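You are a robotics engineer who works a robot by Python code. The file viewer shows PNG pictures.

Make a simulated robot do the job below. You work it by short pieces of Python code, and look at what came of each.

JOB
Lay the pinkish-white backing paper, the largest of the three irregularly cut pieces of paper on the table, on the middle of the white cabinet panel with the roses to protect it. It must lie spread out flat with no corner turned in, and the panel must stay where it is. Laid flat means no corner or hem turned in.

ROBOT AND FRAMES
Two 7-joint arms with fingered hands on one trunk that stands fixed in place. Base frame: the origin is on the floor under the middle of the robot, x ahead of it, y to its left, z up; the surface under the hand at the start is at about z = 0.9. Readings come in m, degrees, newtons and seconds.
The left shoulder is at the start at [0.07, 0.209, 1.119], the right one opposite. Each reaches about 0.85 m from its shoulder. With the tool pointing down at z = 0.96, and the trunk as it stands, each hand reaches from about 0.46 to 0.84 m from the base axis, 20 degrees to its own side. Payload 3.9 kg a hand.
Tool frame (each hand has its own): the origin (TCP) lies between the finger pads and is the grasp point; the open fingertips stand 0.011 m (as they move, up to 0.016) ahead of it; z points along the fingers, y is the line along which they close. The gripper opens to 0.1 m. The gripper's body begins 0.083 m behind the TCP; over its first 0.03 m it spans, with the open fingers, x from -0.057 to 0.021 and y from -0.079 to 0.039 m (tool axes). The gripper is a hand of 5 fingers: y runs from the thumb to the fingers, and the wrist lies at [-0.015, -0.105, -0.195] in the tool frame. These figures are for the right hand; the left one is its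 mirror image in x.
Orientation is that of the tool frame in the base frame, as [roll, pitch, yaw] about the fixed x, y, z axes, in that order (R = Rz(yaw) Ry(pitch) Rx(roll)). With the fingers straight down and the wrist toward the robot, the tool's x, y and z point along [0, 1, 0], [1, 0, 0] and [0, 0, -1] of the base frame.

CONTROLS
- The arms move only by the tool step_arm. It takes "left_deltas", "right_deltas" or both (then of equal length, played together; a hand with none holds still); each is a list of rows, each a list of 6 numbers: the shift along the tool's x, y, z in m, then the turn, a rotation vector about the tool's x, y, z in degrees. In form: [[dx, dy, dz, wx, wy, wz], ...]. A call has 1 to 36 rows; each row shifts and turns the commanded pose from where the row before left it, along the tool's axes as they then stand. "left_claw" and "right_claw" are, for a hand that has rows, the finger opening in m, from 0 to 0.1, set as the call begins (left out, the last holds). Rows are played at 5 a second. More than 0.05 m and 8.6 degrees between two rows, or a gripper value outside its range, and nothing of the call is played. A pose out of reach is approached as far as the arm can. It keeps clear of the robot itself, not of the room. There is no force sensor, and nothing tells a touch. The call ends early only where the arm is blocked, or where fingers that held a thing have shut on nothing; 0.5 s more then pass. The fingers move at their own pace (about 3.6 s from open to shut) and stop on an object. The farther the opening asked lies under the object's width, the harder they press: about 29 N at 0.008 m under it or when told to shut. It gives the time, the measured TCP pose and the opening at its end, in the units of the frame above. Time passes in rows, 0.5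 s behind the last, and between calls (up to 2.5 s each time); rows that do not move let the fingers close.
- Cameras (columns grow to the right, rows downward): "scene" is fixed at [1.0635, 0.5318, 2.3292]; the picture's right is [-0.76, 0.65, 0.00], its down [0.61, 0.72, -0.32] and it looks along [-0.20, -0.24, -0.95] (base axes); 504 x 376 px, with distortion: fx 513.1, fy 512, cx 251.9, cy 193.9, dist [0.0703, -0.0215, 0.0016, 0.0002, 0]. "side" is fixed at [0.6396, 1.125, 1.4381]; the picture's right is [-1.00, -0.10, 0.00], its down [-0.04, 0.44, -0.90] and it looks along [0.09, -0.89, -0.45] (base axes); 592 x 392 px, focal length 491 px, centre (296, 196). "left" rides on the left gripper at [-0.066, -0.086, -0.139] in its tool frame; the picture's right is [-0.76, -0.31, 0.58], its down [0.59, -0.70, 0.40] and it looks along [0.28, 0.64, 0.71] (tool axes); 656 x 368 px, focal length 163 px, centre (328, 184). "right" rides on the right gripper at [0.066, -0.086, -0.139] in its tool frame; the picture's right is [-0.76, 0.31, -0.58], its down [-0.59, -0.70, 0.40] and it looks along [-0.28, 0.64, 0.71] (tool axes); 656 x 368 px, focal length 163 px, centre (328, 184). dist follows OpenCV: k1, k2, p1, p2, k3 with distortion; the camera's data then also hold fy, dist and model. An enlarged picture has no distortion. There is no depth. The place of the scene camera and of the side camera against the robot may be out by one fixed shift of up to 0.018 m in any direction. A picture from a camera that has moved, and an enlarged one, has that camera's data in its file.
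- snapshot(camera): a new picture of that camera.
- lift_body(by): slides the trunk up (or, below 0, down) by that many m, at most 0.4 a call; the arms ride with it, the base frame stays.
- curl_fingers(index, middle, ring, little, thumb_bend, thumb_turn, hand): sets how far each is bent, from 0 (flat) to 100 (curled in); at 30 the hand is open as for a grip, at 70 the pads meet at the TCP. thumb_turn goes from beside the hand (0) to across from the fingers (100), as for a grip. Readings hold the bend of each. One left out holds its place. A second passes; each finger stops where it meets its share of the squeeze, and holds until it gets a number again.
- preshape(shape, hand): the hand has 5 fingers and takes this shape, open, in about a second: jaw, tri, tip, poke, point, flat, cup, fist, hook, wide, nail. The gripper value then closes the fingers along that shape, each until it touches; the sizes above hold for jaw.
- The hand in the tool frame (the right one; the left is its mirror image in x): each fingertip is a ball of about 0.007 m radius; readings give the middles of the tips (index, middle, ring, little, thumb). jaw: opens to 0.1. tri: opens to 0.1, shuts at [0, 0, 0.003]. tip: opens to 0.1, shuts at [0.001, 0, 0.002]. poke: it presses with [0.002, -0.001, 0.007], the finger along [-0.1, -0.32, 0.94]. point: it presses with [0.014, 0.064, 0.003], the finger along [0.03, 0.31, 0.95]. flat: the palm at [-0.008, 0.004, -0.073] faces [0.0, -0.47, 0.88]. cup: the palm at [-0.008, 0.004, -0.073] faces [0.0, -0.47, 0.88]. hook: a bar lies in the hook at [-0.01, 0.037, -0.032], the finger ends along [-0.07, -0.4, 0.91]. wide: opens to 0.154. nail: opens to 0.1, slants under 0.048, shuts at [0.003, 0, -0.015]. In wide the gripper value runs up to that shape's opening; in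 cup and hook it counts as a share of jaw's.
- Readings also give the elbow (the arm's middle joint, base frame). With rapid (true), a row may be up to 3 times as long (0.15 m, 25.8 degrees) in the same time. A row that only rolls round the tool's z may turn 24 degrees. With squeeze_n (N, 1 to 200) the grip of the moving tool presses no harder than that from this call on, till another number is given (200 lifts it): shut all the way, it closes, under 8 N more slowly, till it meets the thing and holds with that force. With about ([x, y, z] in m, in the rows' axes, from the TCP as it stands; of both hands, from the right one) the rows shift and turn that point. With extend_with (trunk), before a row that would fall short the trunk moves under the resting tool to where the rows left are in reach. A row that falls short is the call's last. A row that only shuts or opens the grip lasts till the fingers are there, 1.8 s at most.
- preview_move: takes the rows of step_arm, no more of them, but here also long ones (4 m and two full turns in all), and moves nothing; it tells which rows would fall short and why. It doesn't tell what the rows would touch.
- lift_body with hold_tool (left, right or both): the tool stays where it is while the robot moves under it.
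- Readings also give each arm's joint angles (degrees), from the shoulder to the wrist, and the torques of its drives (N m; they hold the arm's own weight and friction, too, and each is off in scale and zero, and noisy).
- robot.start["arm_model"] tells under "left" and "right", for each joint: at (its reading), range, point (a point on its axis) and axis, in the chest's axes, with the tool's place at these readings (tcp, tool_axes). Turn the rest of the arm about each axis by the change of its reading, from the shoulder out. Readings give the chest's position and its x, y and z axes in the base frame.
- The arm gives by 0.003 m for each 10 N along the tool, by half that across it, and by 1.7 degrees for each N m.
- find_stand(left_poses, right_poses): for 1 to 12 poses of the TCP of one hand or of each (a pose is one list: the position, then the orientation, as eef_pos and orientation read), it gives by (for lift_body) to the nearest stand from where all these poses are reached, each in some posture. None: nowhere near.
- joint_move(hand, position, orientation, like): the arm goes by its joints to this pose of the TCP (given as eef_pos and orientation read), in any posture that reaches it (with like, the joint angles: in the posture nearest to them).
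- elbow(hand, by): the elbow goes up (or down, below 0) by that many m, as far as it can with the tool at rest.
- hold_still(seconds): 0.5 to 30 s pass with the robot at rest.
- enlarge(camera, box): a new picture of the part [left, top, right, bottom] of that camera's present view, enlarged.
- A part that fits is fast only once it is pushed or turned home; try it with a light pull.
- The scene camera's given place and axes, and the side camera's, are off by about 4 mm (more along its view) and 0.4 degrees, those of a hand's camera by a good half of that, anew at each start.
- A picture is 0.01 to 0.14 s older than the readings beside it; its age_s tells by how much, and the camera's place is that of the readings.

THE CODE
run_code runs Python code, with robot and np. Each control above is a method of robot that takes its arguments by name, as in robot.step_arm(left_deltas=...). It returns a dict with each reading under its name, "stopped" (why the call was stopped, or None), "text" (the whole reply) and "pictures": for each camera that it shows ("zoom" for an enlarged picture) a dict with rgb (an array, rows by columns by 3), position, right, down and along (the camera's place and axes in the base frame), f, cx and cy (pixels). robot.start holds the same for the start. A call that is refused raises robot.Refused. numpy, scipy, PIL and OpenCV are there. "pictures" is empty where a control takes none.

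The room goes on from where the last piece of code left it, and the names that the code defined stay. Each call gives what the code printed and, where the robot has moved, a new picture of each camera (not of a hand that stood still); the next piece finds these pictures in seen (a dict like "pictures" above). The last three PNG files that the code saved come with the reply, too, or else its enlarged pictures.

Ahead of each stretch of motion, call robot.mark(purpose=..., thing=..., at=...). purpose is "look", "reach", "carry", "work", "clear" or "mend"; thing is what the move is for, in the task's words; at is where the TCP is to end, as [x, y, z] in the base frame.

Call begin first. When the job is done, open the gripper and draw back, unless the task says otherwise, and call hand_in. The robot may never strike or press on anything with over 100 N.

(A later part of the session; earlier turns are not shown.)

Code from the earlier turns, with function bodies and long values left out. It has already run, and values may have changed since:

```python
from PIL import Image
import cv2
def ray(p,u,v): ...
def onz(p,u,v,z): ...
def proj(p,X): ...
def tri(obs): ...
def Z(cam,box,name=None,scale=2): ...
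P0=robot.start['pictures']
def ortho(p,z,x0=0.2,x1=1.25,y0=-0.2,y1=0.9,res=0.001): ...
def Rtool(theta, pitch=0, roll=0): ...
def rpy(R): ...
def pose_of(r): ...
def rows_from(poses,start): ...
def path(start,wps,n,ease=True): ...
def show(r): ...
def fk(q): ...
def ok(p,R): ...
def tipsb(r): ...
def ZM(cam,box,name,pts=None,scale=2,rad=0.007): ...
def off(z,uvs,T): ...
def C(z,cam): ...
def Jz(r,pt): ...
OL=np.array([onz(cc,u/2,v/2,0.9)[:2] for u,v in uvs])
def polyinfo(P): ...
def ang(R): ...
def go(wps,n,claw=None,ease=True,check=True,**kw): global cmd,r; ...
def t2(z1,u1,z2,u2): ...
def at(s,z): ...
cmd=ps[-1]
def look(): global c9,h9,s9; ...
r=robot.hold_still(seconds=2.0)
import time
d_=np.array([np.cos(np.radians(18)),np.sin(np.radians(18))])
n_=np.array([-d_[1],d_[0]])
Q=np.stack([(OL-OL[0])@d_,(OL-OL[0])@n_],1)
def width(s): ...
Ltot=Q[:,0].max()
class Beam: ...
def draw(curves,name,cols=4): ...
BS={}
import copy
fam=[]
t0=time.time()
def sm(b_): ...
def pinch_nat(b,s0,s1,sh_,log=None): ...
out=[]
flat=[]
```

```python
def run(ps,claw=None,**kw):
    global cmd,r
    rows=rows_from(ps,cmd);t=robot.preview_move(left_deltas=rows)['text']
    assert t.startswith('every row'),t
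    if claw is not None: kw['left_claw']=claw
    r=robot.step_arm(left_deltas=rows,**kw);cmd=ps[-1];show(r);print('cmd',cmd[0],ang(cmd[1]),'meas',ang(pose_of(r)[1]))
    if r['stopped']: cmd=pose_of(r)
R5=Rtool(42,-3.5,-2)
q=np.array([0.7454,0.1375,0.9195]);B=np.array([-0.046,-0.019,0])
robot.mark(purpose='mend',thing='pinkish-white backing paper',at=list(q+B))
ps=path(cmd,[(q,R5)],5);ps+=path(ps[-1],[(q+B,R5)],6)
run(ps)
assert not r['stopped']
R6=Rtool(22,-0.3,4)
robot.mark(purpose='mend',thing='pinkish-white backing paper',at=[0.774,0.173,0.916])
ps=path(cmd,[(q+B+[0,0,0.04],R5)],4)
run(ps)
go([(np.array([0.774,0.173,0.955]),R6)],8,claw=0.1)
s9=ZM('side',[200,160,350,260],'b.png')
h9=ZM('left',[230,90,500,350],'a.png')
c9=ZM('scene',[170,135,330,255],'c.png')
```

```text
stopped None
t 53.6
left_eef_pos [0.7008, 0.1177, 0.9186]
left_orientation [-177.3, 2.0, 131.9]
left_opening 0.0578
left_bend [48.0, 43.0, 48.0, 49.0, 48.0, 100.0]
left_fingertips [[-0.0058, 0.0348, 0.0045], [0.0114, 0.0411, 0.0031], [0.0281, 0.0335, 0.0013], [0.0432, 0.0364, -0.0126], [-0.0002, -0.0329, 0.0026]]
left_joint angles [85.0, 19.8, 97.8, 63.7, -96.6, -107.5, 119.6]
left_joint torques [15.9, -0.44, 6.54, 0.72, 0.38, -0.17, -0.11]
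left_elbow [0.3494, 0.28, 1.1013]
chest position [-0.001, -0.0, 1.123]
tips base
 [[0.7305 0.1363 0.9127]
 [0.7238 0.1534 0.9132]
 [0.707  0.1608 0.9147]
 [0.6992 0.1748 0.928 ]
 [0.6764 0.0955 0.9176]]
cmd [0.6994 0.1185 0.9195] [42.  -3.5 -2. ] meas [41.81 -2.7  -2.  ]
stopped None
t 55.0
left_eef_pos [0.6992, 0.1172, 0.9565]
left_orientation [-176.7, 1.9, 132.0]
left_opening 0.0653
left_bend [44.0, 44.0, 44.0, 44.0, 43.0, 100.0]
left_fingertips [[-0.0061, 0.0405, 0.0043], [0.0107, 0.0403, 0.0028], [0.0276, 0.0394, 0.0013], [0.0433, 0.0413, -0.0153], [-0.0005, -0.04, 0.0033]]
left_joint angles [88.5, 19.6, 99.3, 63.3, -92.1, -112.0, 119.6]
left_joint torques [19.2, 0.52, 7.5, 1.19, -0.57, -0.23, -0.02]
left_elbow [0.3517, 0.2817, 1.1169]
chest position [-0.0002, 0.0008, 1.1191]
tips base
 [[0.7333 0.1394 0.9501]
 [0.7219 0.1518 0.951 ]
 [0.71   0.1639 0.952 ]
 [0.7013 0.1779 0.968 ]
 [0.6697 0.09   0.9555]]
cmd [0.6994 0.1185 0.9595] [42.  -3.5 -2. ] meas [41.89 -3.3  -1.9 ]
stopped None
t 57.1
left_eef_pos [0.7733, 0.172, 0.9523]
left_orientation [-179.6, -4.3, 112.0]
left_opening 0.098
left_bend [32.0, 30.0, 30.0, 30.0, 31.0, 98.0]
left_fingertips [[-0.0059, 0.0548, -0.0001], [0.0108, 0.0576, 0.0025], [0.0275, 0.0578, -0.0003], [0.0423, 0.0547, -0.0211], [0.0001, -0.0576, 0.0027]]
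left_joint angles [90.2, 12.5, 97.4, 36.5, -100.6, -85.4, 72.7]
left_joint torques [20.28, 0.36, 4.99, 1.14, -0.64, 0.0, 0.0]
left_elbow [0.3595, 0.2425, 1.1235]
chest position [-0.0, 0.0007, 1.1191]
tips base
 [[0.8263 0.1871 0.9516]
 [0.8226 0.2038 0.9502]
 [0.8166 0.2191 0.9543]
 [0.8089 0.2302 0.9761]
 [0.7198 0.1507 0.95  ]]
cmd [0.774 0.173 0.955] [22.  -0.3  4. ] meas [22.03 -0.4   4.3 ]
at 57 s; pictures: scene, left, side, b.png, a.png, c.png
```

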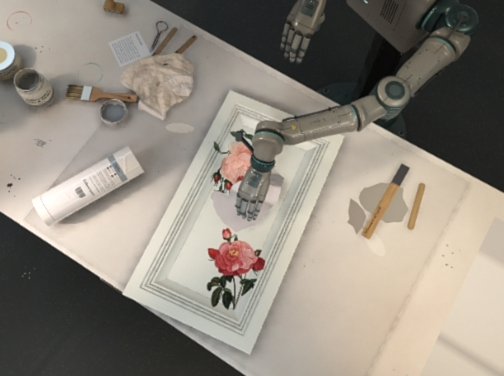

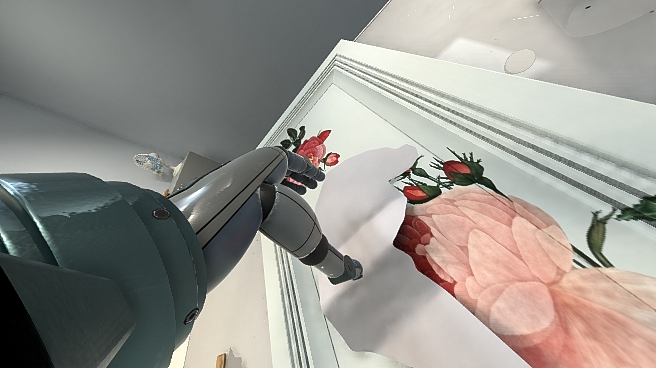

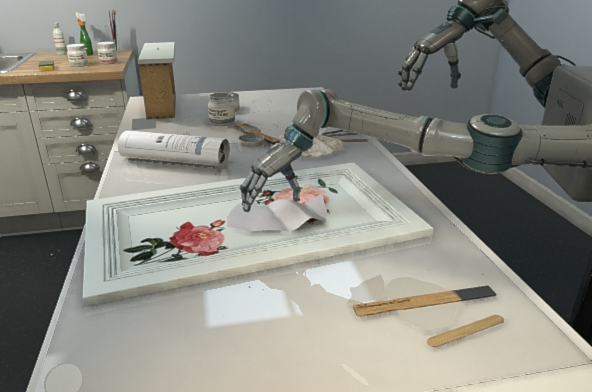

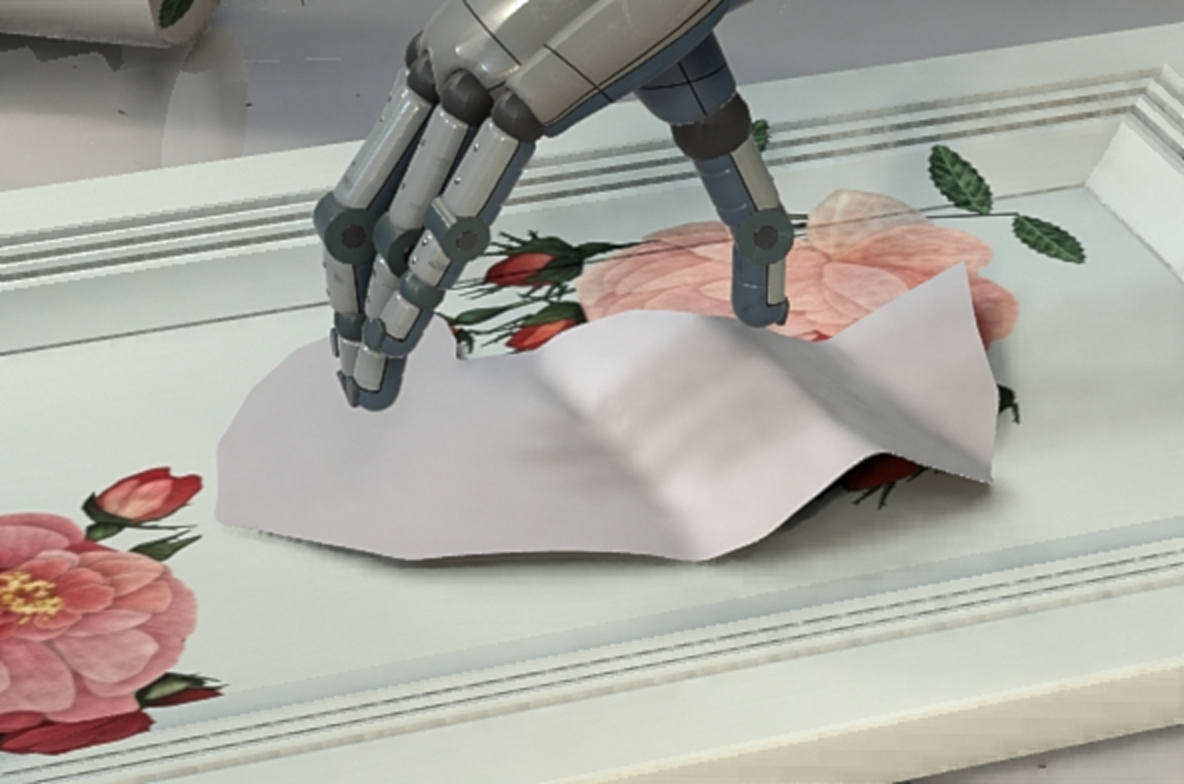

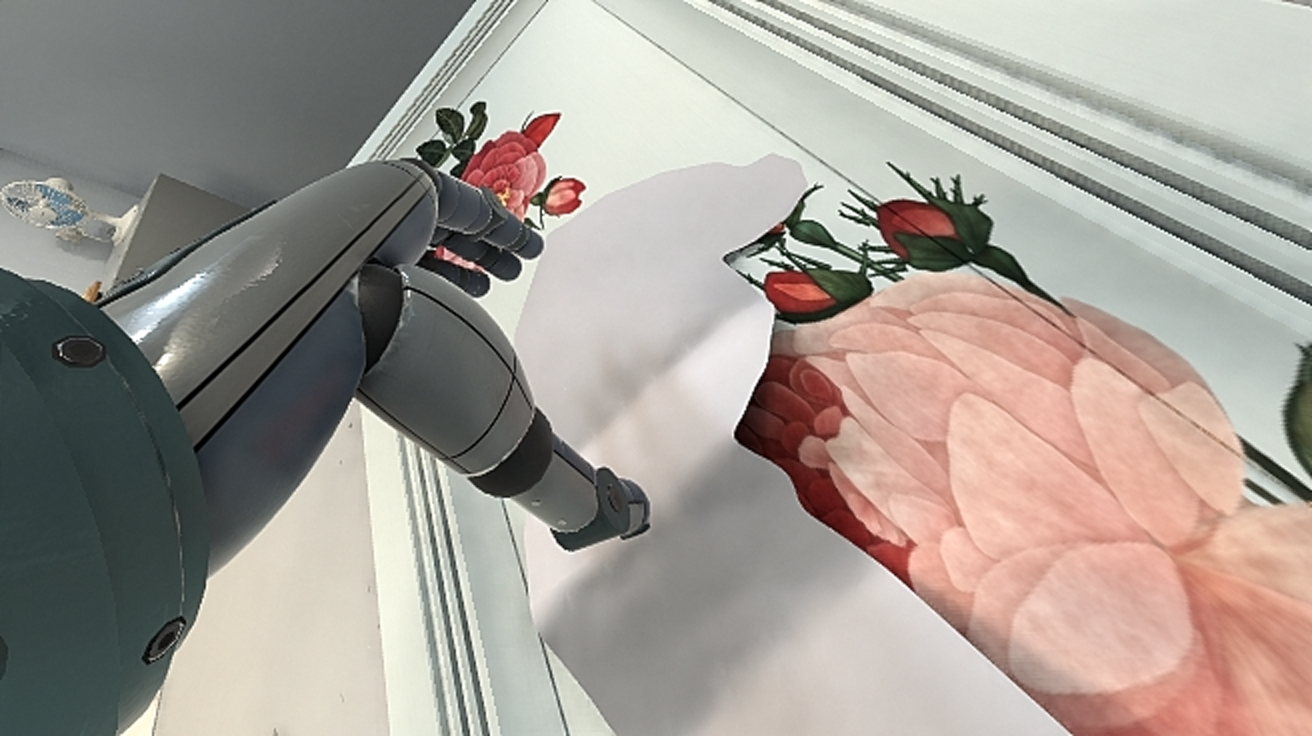

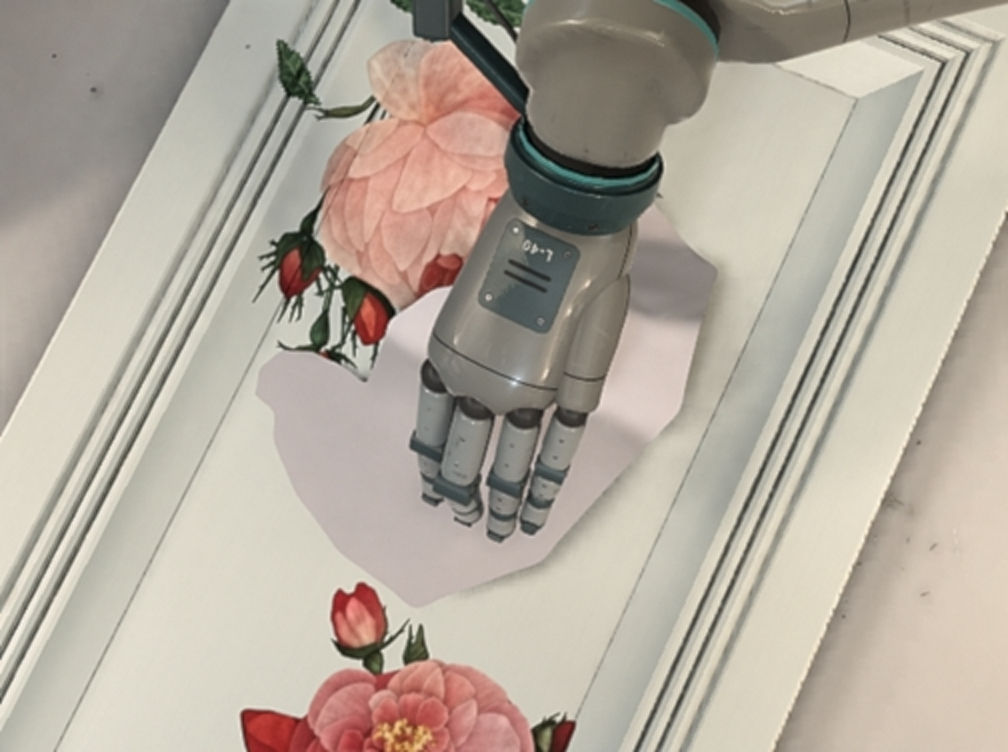

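```python
ca,sa=C(c9,'scene'),C(s9,'side')
G={}
for n,u1,u2 in [('farc',(413,607),(217,521)),('c2',(543,563),(405,559)),('valleyL',(655,440),(700,561)),('ridgeL',(703,318),(882,453)),('cornerL',(718,272),(992,483)),('notch',(365,381),(459,360)),('valleyR',(392,317),(533,351))]:
    G[n]=t2(ca,u1,sa,u2)[0];print(n,t2(ca,u1,sa,u2))
G['ridgeR']=t2(h9,(734,438),sa,(715,318))[0];print('ridgeR',t2(h9,(734,438),sa,(715,318)))
print('ridgeL h',t2(h9,(534,615),sa,(882,453)))
print('notch h',t2(h9,(724,258),sa,(459,360)))
T=tipsb(r)
dl=(G['ridgeL']-G['ridgeR'])[:2];dl/=np.linalg.norm(dl);nn=np.array([dl[1],-dl[0]])
print('thumb rel ridge (s,n)',(T[4]-G['ridgeR'])[:2]@nn,(T[4]-G['ridgeR'])[:2]@dl,nn)
print(proj(sa,T[4])*2,proj(h9,T[4])*2,proj(h9,[T[4][0],T[4][1],0.929])*2)
```

```text
farc (array([0.8659, 0.2125, 0.9066]), [0.0, 0.0])
c2 (array([0.8085, 0.2361, 0.9116]), [0.0002, 0.0002])
valleyL (array([0.73  , 0.224 , 0.9084]), [0.0, 0.0])
ridgeL (array([0.6813, 0.1991, 0.9312]), [0.0014, 0.0014])
cornerL (array([0.6536, 0.1816, 0.9127]), [0.0008, 0.0008])
notch (array([0.8143, 0.1155, 0.909 ]), [0.0001, 0.0001])
valleyR (array([0.7894, 0.1007, 0.9076]), [0.0052, 0.0052])
ridgeR (array([0.7392, 0.1211, 0.93  ]), [0.0023, 0.0023])
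ridgeL h (array([0.686 , 0.2031, 0.9322]), [0.0036, 0.0036])
notch h (array([0.8137, 0.1177, 0.91  ]), [0.0003, 0.0003])
thumb rel ridge (s,n) 0.002009062199265778 0.035316945544550456 [0.8029 0.5961]
[763.9098 304.0002] [627.6339 518.8911] [660.3306 517.0237]
at 57 s; pictures: none, as the robot has not moved
```

```python
R6=Rtool(19,-0.6,4);q=np.array([0.7705,0.1745,0.9148])
go([(q+[0,0,0.026],R6),(q,R6)],7)
sP=ZM('side',[200,160,350,260],'c.png')
go([(q,R6)],3,claw=0.086,squeeze_n=20,ease=False)
s9=ZM('side',[200,160,350,260],'b.png')
h9=ZM('left',[230,90,500,350],'a.png')
```

```text
stopped None
t 58.9
left_eef_pos [0.7704, 0.1727, 0.9162]
left_orientation [-179.5, -4.1, 109.3]
left_opening 0.098
left_bend [32.0, 30.0, 30.0, 30.0, 31.0, 98.0]
left_fingertips [[-0.0059, 0.0548, -0.0001], [0.0108, 0.0576, 0.0025], [0.0275, 0.0578, -0.0003], [0.0423, 0.0547, -0.0211], [0.0001, -0.0576, 0.0027]]
left_joint angles [87.1, 15.0, 96.6, 40.1, -102.2, -81.2, 71.1]
left_joint torques [16.58, 0.75, 4.21, 0.91, -0.11, -0.13, -0.01]
left_elbow [0.3568, 0.2588, 1.1054]
chest position [-0.0014, -0.0005, 1.1163]
tips base
 [[0.8241 0.1853 0.9154]
 [0.8211 0.2021 0.914 ]
 [0.8159 0.2177 0.918 ]
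 [0.8087 0.2293 0.9398]
 [0.7159 0.1539 0.914 ]]
cmd [0.7705 0.1745 0.9148] [19.  -0.6  4. ] meas [19.34 -0.5   4.1 ]
stopped None
t 60.4
left_eef_pos [0.7696, 0.1719, 0.9167]
left_orientation [-179.2, -3.8, 109.1]
left_opening 0.0655
left_bend [44.0, 43.0, 47.0, 47.0, 44.0, 100.0]
left_fingertips [[-0.0061, 0.0399, 0.0039], [0.0119, 0.041, 0.0027], [0.0267, 0.037, -0.0002], [0.0429, 0.0376, -0.0143], [0.0015, -0.0354, 0.0026]]
left_joint angles [87.2, 14.9, 96.8, 39.8, -101.8, -81.3, 70.8]
left_joint torques [14.4, 0.39, 3.48, 0.41, -0.04, -0.17, -0.09]
left_elbow [0.3561, 0.2544, 1.1052]
chest position [-0.0018, -0.0006, 1.1162]
tips base
 [[0.8091 0.1795 0.9118]
 [0.8043 0.1967 0.9142]
 [0.7958 0.2092 0.9182]
 [0.7916 0.2239 0.9333]
 [0.7356 0.1619 0.9147]]
cmd [0.7705 0.1745 0.9148] [19.  -0.6  4. ] meas [19.15 -0.8   3.8 ]
at 61 s; pictures: scene, left, side, c.png, b.png, a.png
```

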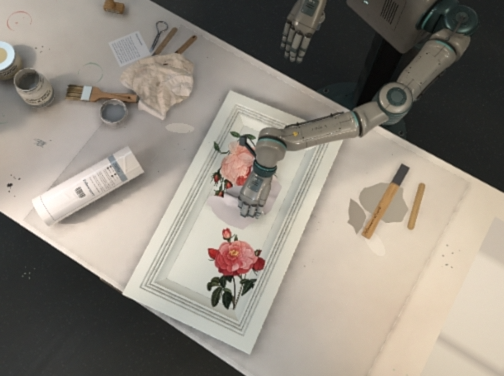

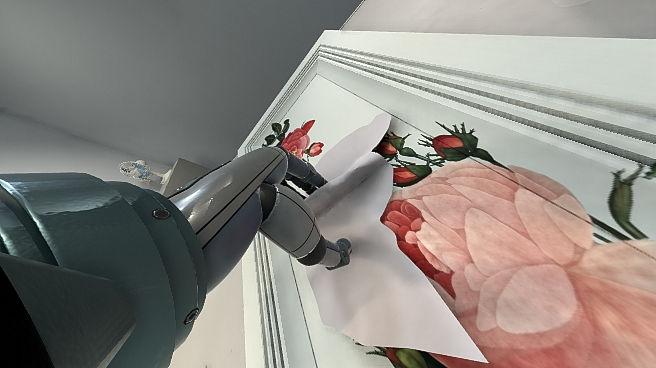

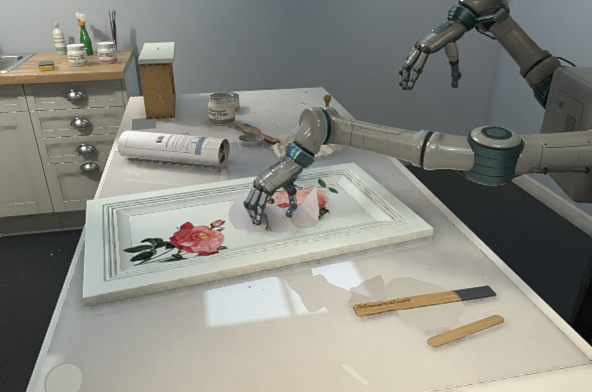

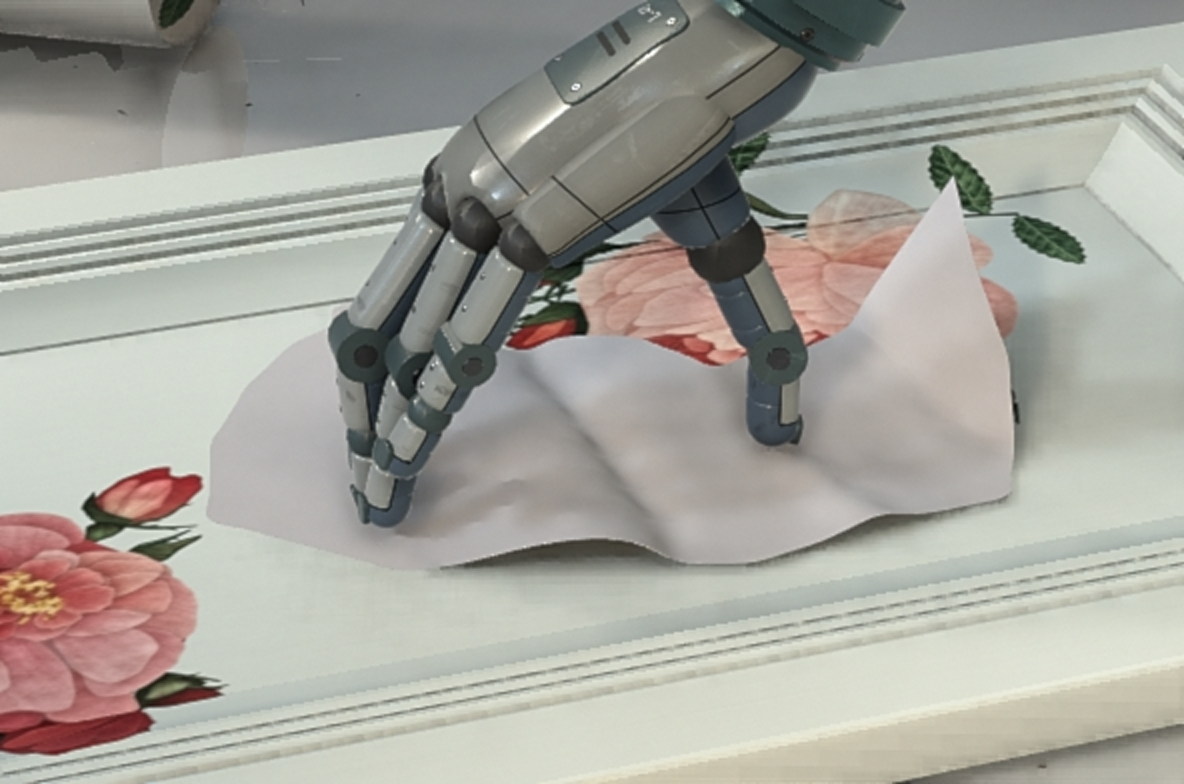

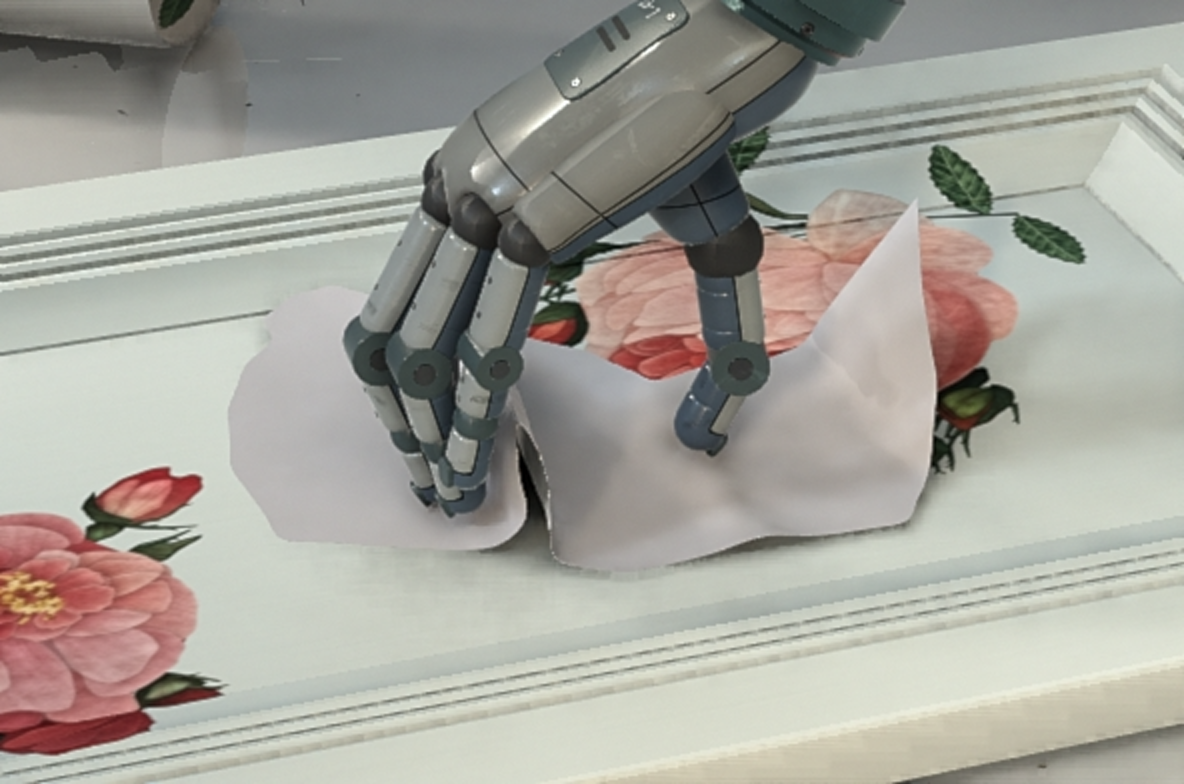

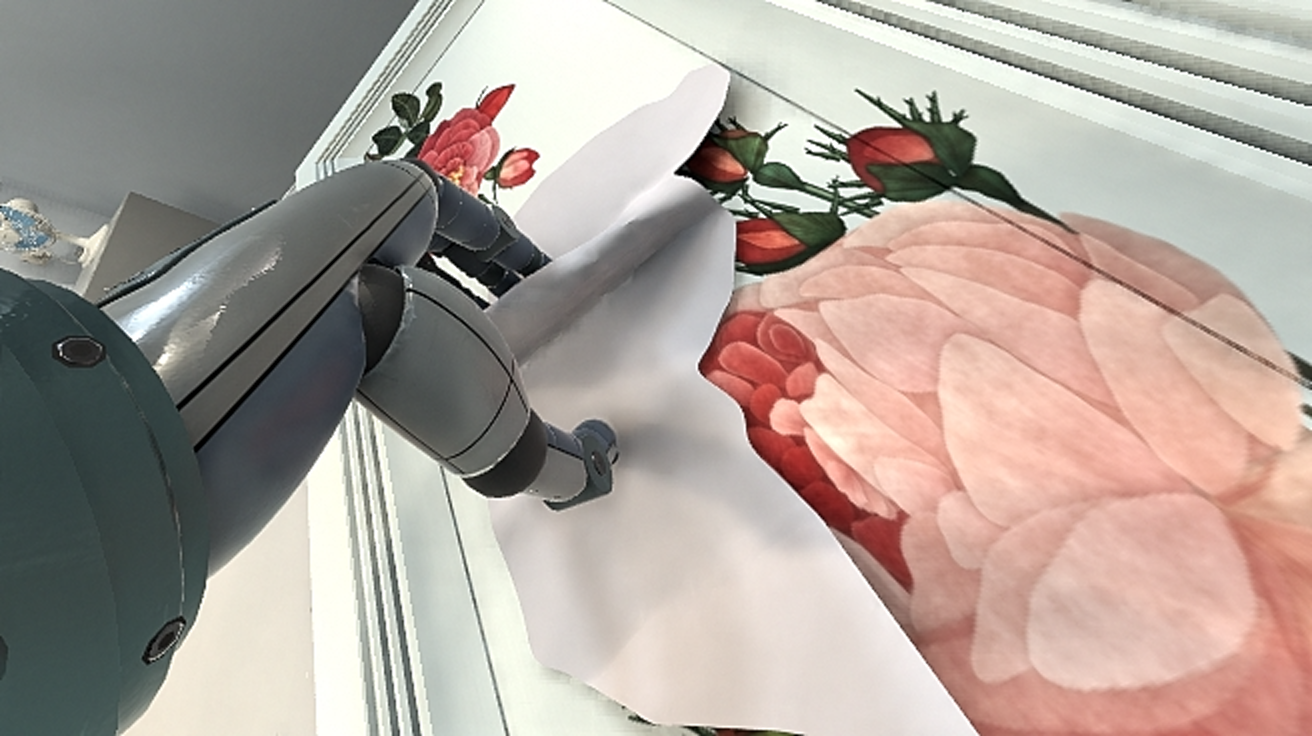

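```python
cX=ZM('scene',[170,135,330,255],'c.png')
go([(q,R6)],8,claw=0.1,ease=False)
s9=ZM('side',[200,160,350,260],'b.png')
h9=ZM('left',[230,90,500,350],'a.png')
```

```text
stopped None
t 63.1
left_eef_pos [0.77, 0.1728, 0.9165]
left_orientation [-179.5, -3.9, 109.3]
left_opening 0.0996
left_bend [30.0, 30.0, 30.0, 30.0, 28.0, 98.0]
left_fingertips [[-0.0052, 0.0545, -0.0004], [0.0096, 0.0582, 0.0042], [0.0276, 0.0565, 0.0001], [0.0425, 0.053, -0.0211], [0.0003, -0.0565, 0.003]]
left_joint angles [87.1, 15.1, 96.5, 40.3, -102.2, -81.3, 71.3]
left_joint torques [15.72, 0.72, 4.09, 0.94, -0.11, 0.01, -0.04]
left_elbow [0.3563, 0.2558, 1.106]
chest position [-0.0017, -0.0005, 1.1162]
tips base
 [[0.8232 0.1859 0.9161]
 [0.8216 0.2014 0.9125]
 [0.8142 0.2175 0.9178]
 [0.8066 0.2291 0.94  ]
 [0.7165 0.1546 0.914 ]]
cmd [0.7705 0.1745 0.9148] [19.  -0.6  4. ] meas [19.33 -0.5   3.9 ]
at 63 s; pictures: scene, left, side, c.png, b.png, a.png
```

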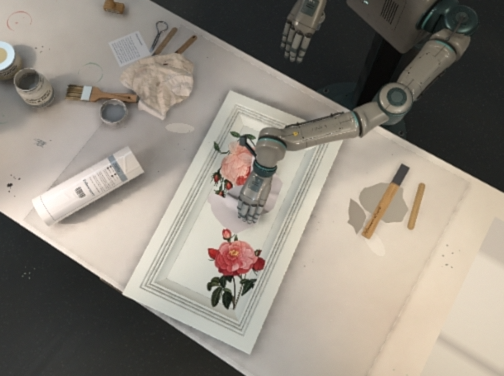

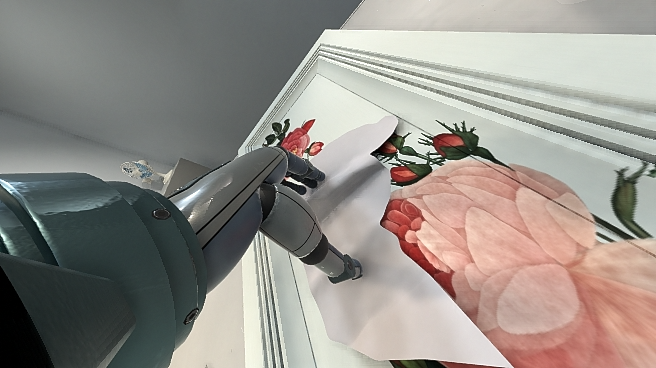

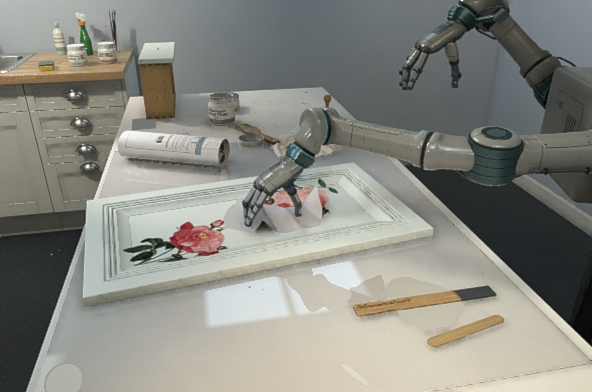

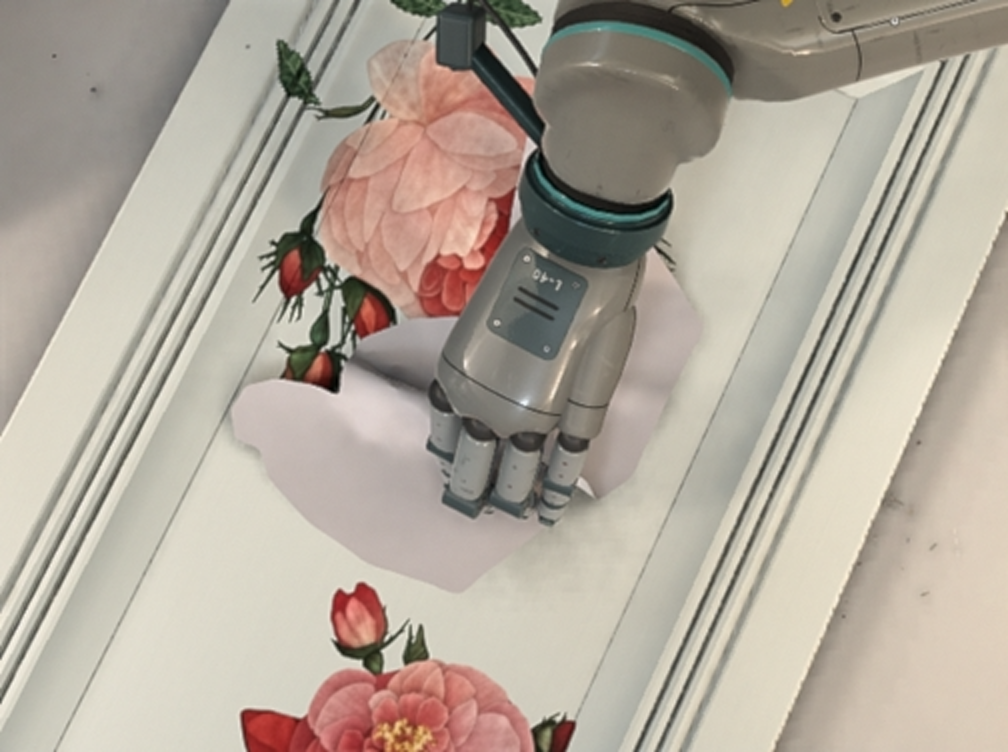

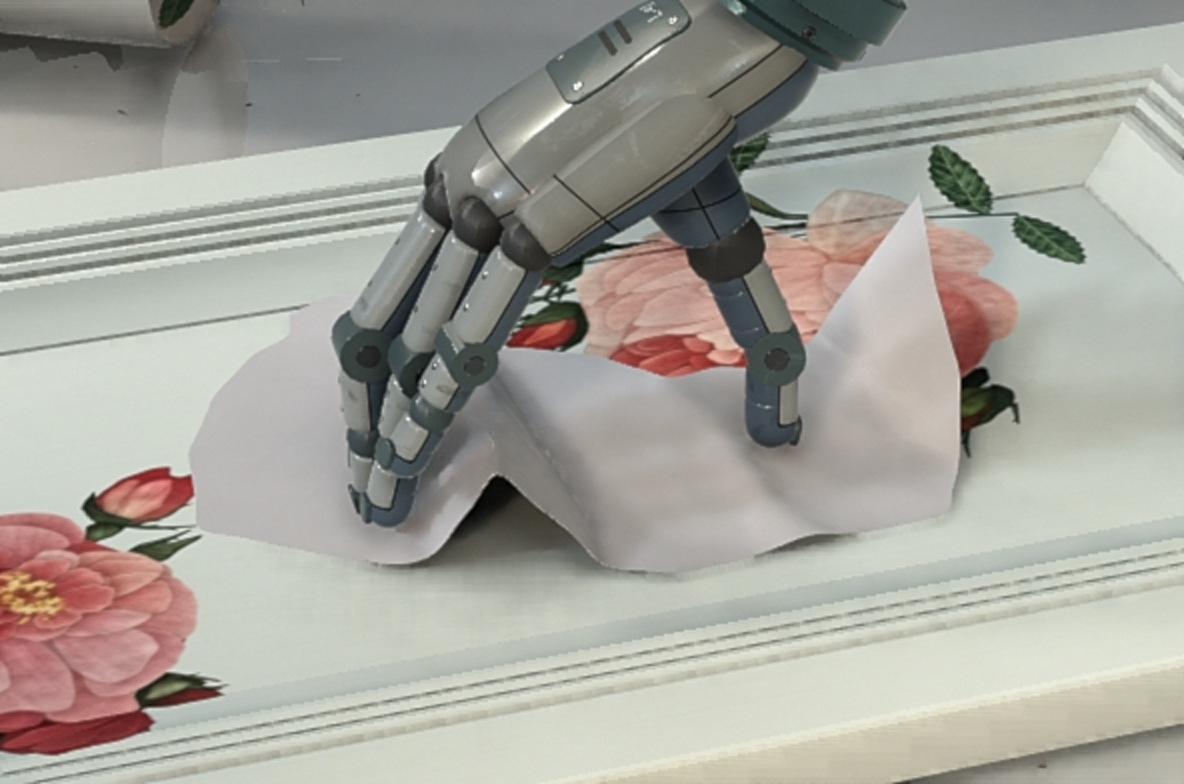

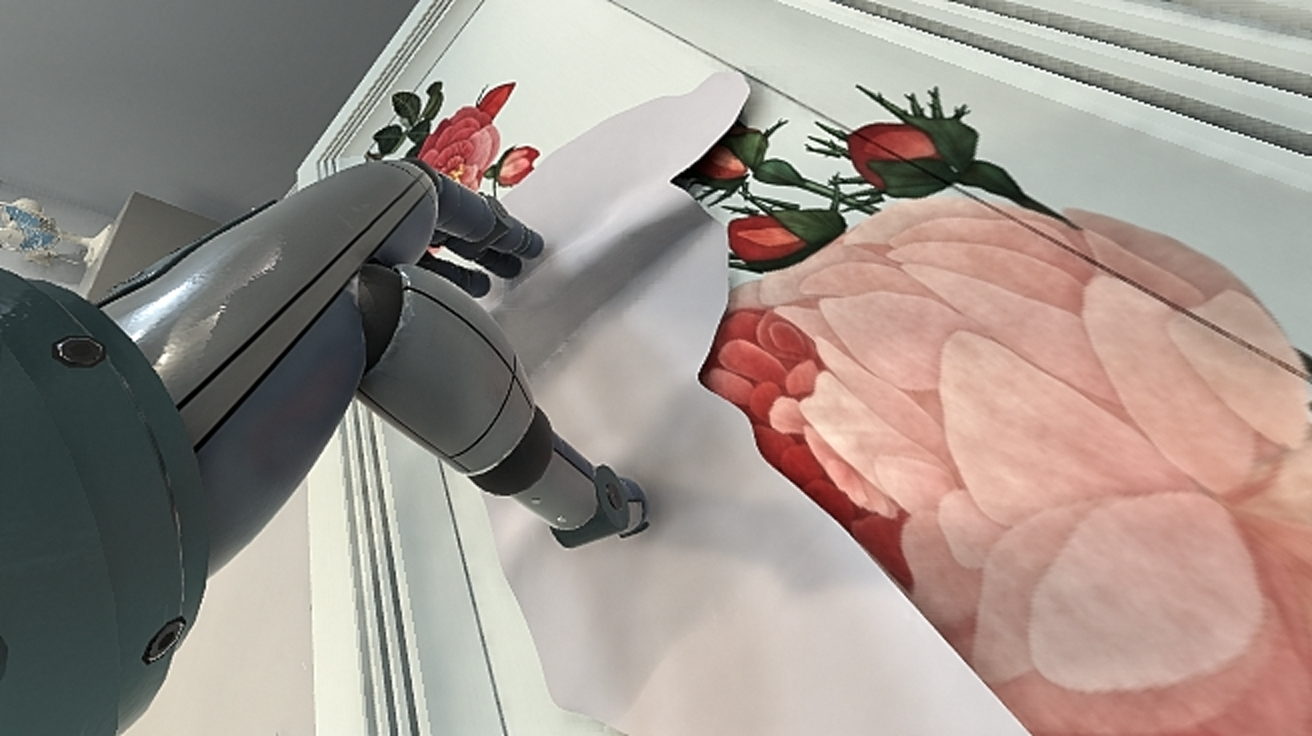

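```python
robot.mark(purpose='mend',thing='pinkish-white backing paper',at=[0.755,0.165,0.914])
go([(q+[0,0,0.042],R6)],4)
go([(np.array([0.745,0.155,0.962]),Rtool(30,-1.5,-2))],6,claw=0.066)
s9=ZM('side',[200,160,350,260],'b.png')
h9=ZM('left',[230,90,500,350],'a.png')
c9=ZM('scene',[170,135,330,255],'c.png')
```

```text
stopped None
t 64.4
left_eef_pos [0.7718, 0.1737, 0.954]
left_orientation [-179.4, -4.0, 109.1]
left_opening 0.0997
left_bend [30.0, 30.0, 30.0, 30.0, 28.0, 98.0]
left_fingertips [[-0.0052, 0.0545, -0.0004], [0.0109, 0.0574, 0.0046], [0.0276, 0.0565, 0.0001], [0.0425, 0.053, -0.0211], [-0.0002, -0.0577, 0.0024]]
left_joint angles [89.5, 14.8, 99.9, 39.9, -101.1, -85.9, 70.4]
left_joint torques [20.61, -0.3, 5.52, 1.11, -0.42, 0.01, -0.07]
left_elbow [0.3546, 0.2575, 1.1196]
chest position [-0.0002, -0.0001, 1.1166]
tips base
 [[0.825  0.1866 0.9535]
 [0.8223 0.2031 0.9496]
 [0.8162 0.2182 0.9552]
 [0.8087 0.2298 0.9775]
 [0.7173 0.1547 0.9522]]
cmd [0.7705 0.1745 0.9568] [19.  -0.6  4. ] meas [19.14 -0.6   4.  ]
stopped None
t 66.0
left_eef_pos [0.7453, 0.154, 0.9594]
left_orientation [-178.7, 2.0, 120.0]
left_opening 0.0655
left_bend [43.0, 44.0, 43.0, 44.0, 44.0, 99.0]
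left_fingertips [[-0.0059, 0.0401, 0.0044], [0.0107, 0.0401, 0.0042], [0.0269, 0.0404, 0.0], [0.0435, 0.0408, -0.0148], [0.0001, -0.0405, 0.003]]
left_joint angles [89.5, 20.2, 98.7, 53.6, -98.3, -94.2, 93.3]
left_joint torques [19.9, -0.28, 7.26, 0.85, -0.52, -0.16, -0.05]
left_elbow [0.3517, 0.281, 1.1195]
chest position [-0.0001, -0.0, 1.1166]
tips base
 [[0.783  0.1687 0.9543]
 [0.7747 0.1831 0.9539]
 [0.7669 0.1974 0.9575]
 [0.7589 0.2126 0.9717]
 [0.7102 0.1337 0.9573]]
cmd [0.745 0.155 0.962] [30.  -1.5 -2. ] meas [29.95 -1.3  -2.  ]
at 66 s; pictures: scene, left, side, b.png, a.png, c.png
```

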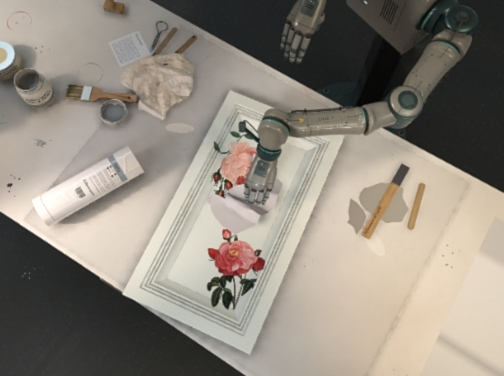

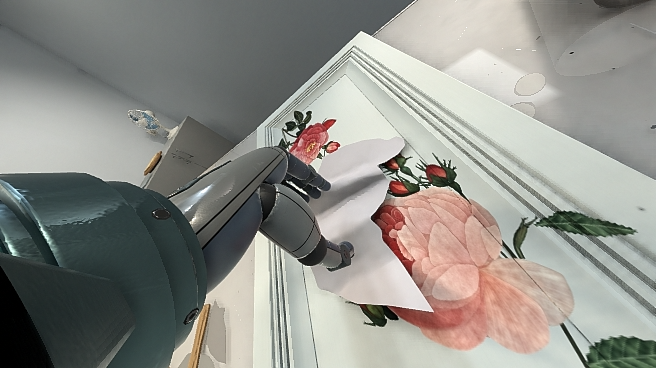

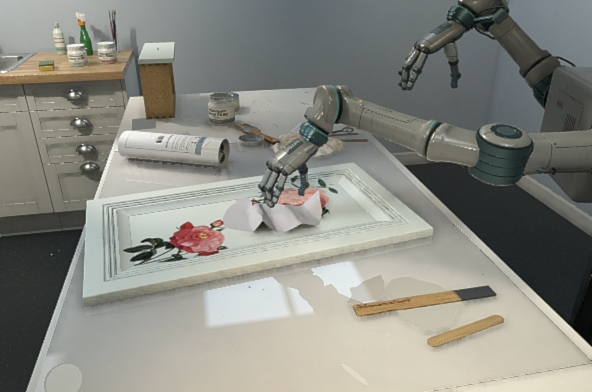

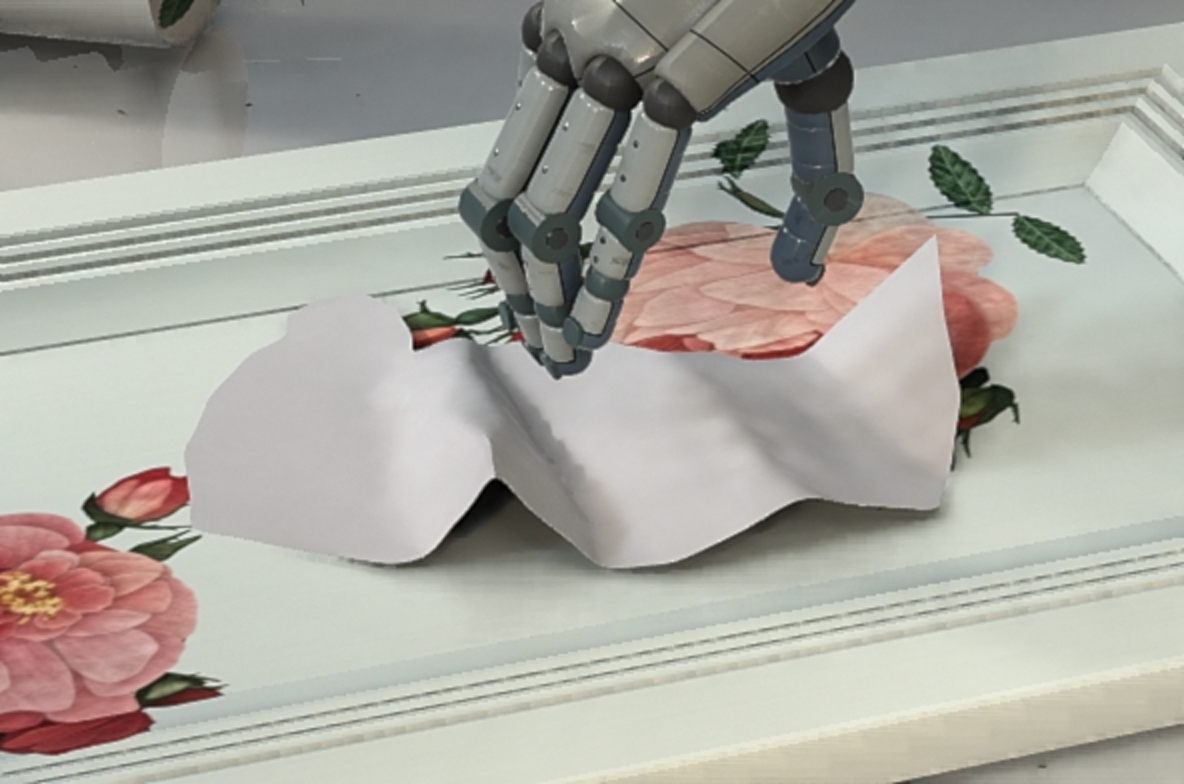

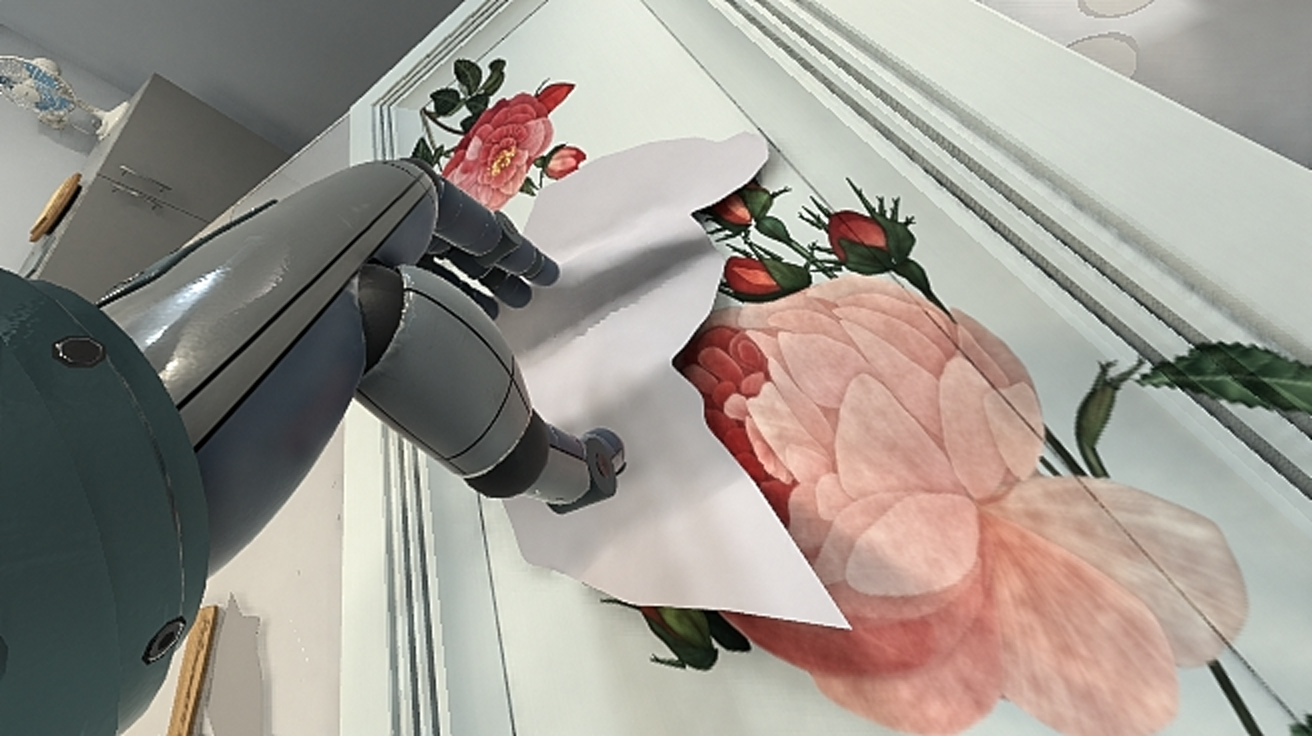

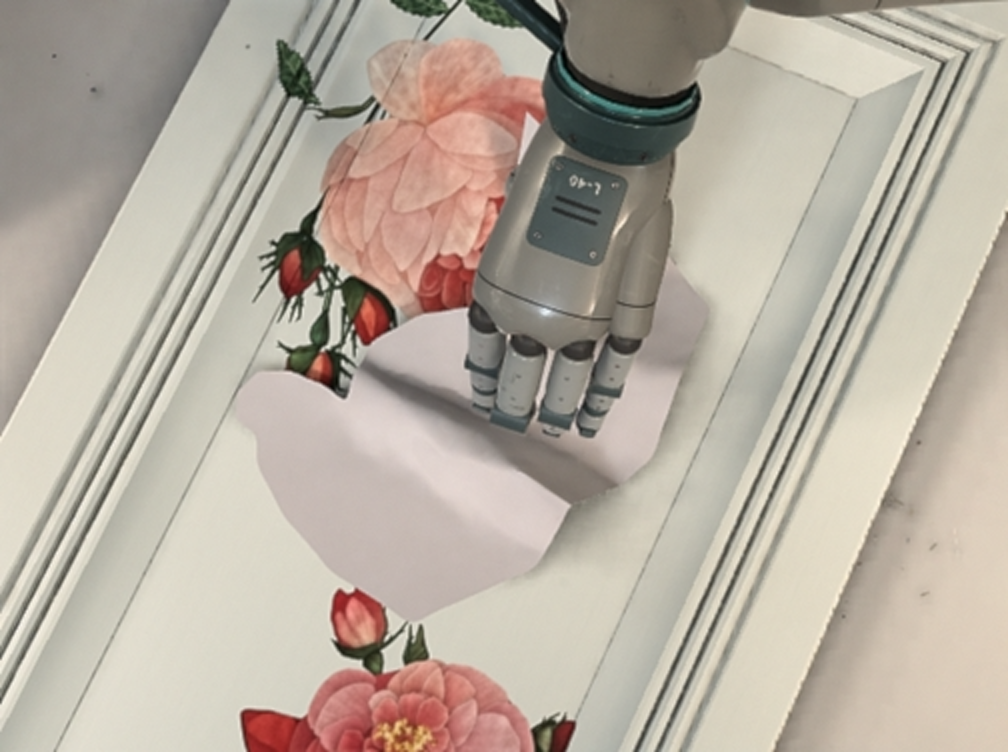

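```python
ca,sa=C(c9,'scene'),C(s9,'side')
G={}
for n,u1,u2 in [('farc',(415,622),(191,529)),('c2',(535,568),(400,564)),('M2L',(571,505),(496,478)),('V2L',(617,488),(605,566)),('M1L',(677,385),(808,499)),('cornerL',(709,313),(940,510)),('notch',(346,398),(413,351)),('tip',(526,112),(935,234)),('lobe',(255,372),(345,296))]:
    G[n]=t2(ca,u1,sa,u2)[0];print(n,t2(ca,u1,sa,u2))
print('notch h',t2(h9,(692,215),sa,(413,351)))
print('tip h',t2(h9,(852,630),sa,(935,234)))
for uv in [(355,385),(420,410),(480,440),(530,478)]:
    print(onz(ca,uv[0]/2,uv[1]/2,0.922))
for z in (0.912,0.916,0.92): print(onz(h9,672/2,361/2,z),proj(sa,onz(h9,672/2,361/2,z))*2)
s10=ZM('side',[235,190,325,250],'b.png')
u,v=proj(P0['right'],[0.75,0.16,0.915])
q9=ZM('right',[int(u-55),int(v-31),int(u+55),int(v+31)],'c.png')
```

```text
farc (array([0.8707, 0.2191, 0.9079]), [0.0009, 0.0009])
c2 (array([0.8112, 0.2345, 0.9086]), [0.0008, 0.0008])
M2L (array([0.7847, 0.2277, 0.9332]), [0.0002, 0.0002])
V2L (array([0.7568, 0.2295, 0.9079]), [0.0017, 0.0017])
M1L (array([0.7048, 0.2123, 0.9213]), [0.0032, 0.0032])
cornerL (array([0.6684, 0.1931, 0.9094]), [0.0018, 0.0018])
notch (array([0.8273, 0.1173, 0.9125]), [0.0005, 0.0005])
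tip (array([0.6761, 0.0686, 0.9345]), [0.0005, 0.0005])
lobe (array([0.8532, 0.0808, 0.9119]), [0.0024, 0.0024])
notch h (array([0.826 , 0.1193, 0.9123]), [0.0018, 0.0018])
tip h (array([0.676 , 0.0726, 0.9365]), [0.0006, 0.0006])
[0.8213 0.1176 0.922 ]
[0.8061 0.1462 0.922 ]
[0.7944 0.1751 0.922 ]
[0.7886 0.2037 0.922 ]
[0.7537 0.1288 0.912 ] [655.7379 381.1371]
[0.7527 0.1273 0.916 ] [659.7865 366.9381]
[0.7516 0.1259 0.92  ] [663.8394 352.7243]
at 66 s; pictures: b.png, c.png
```

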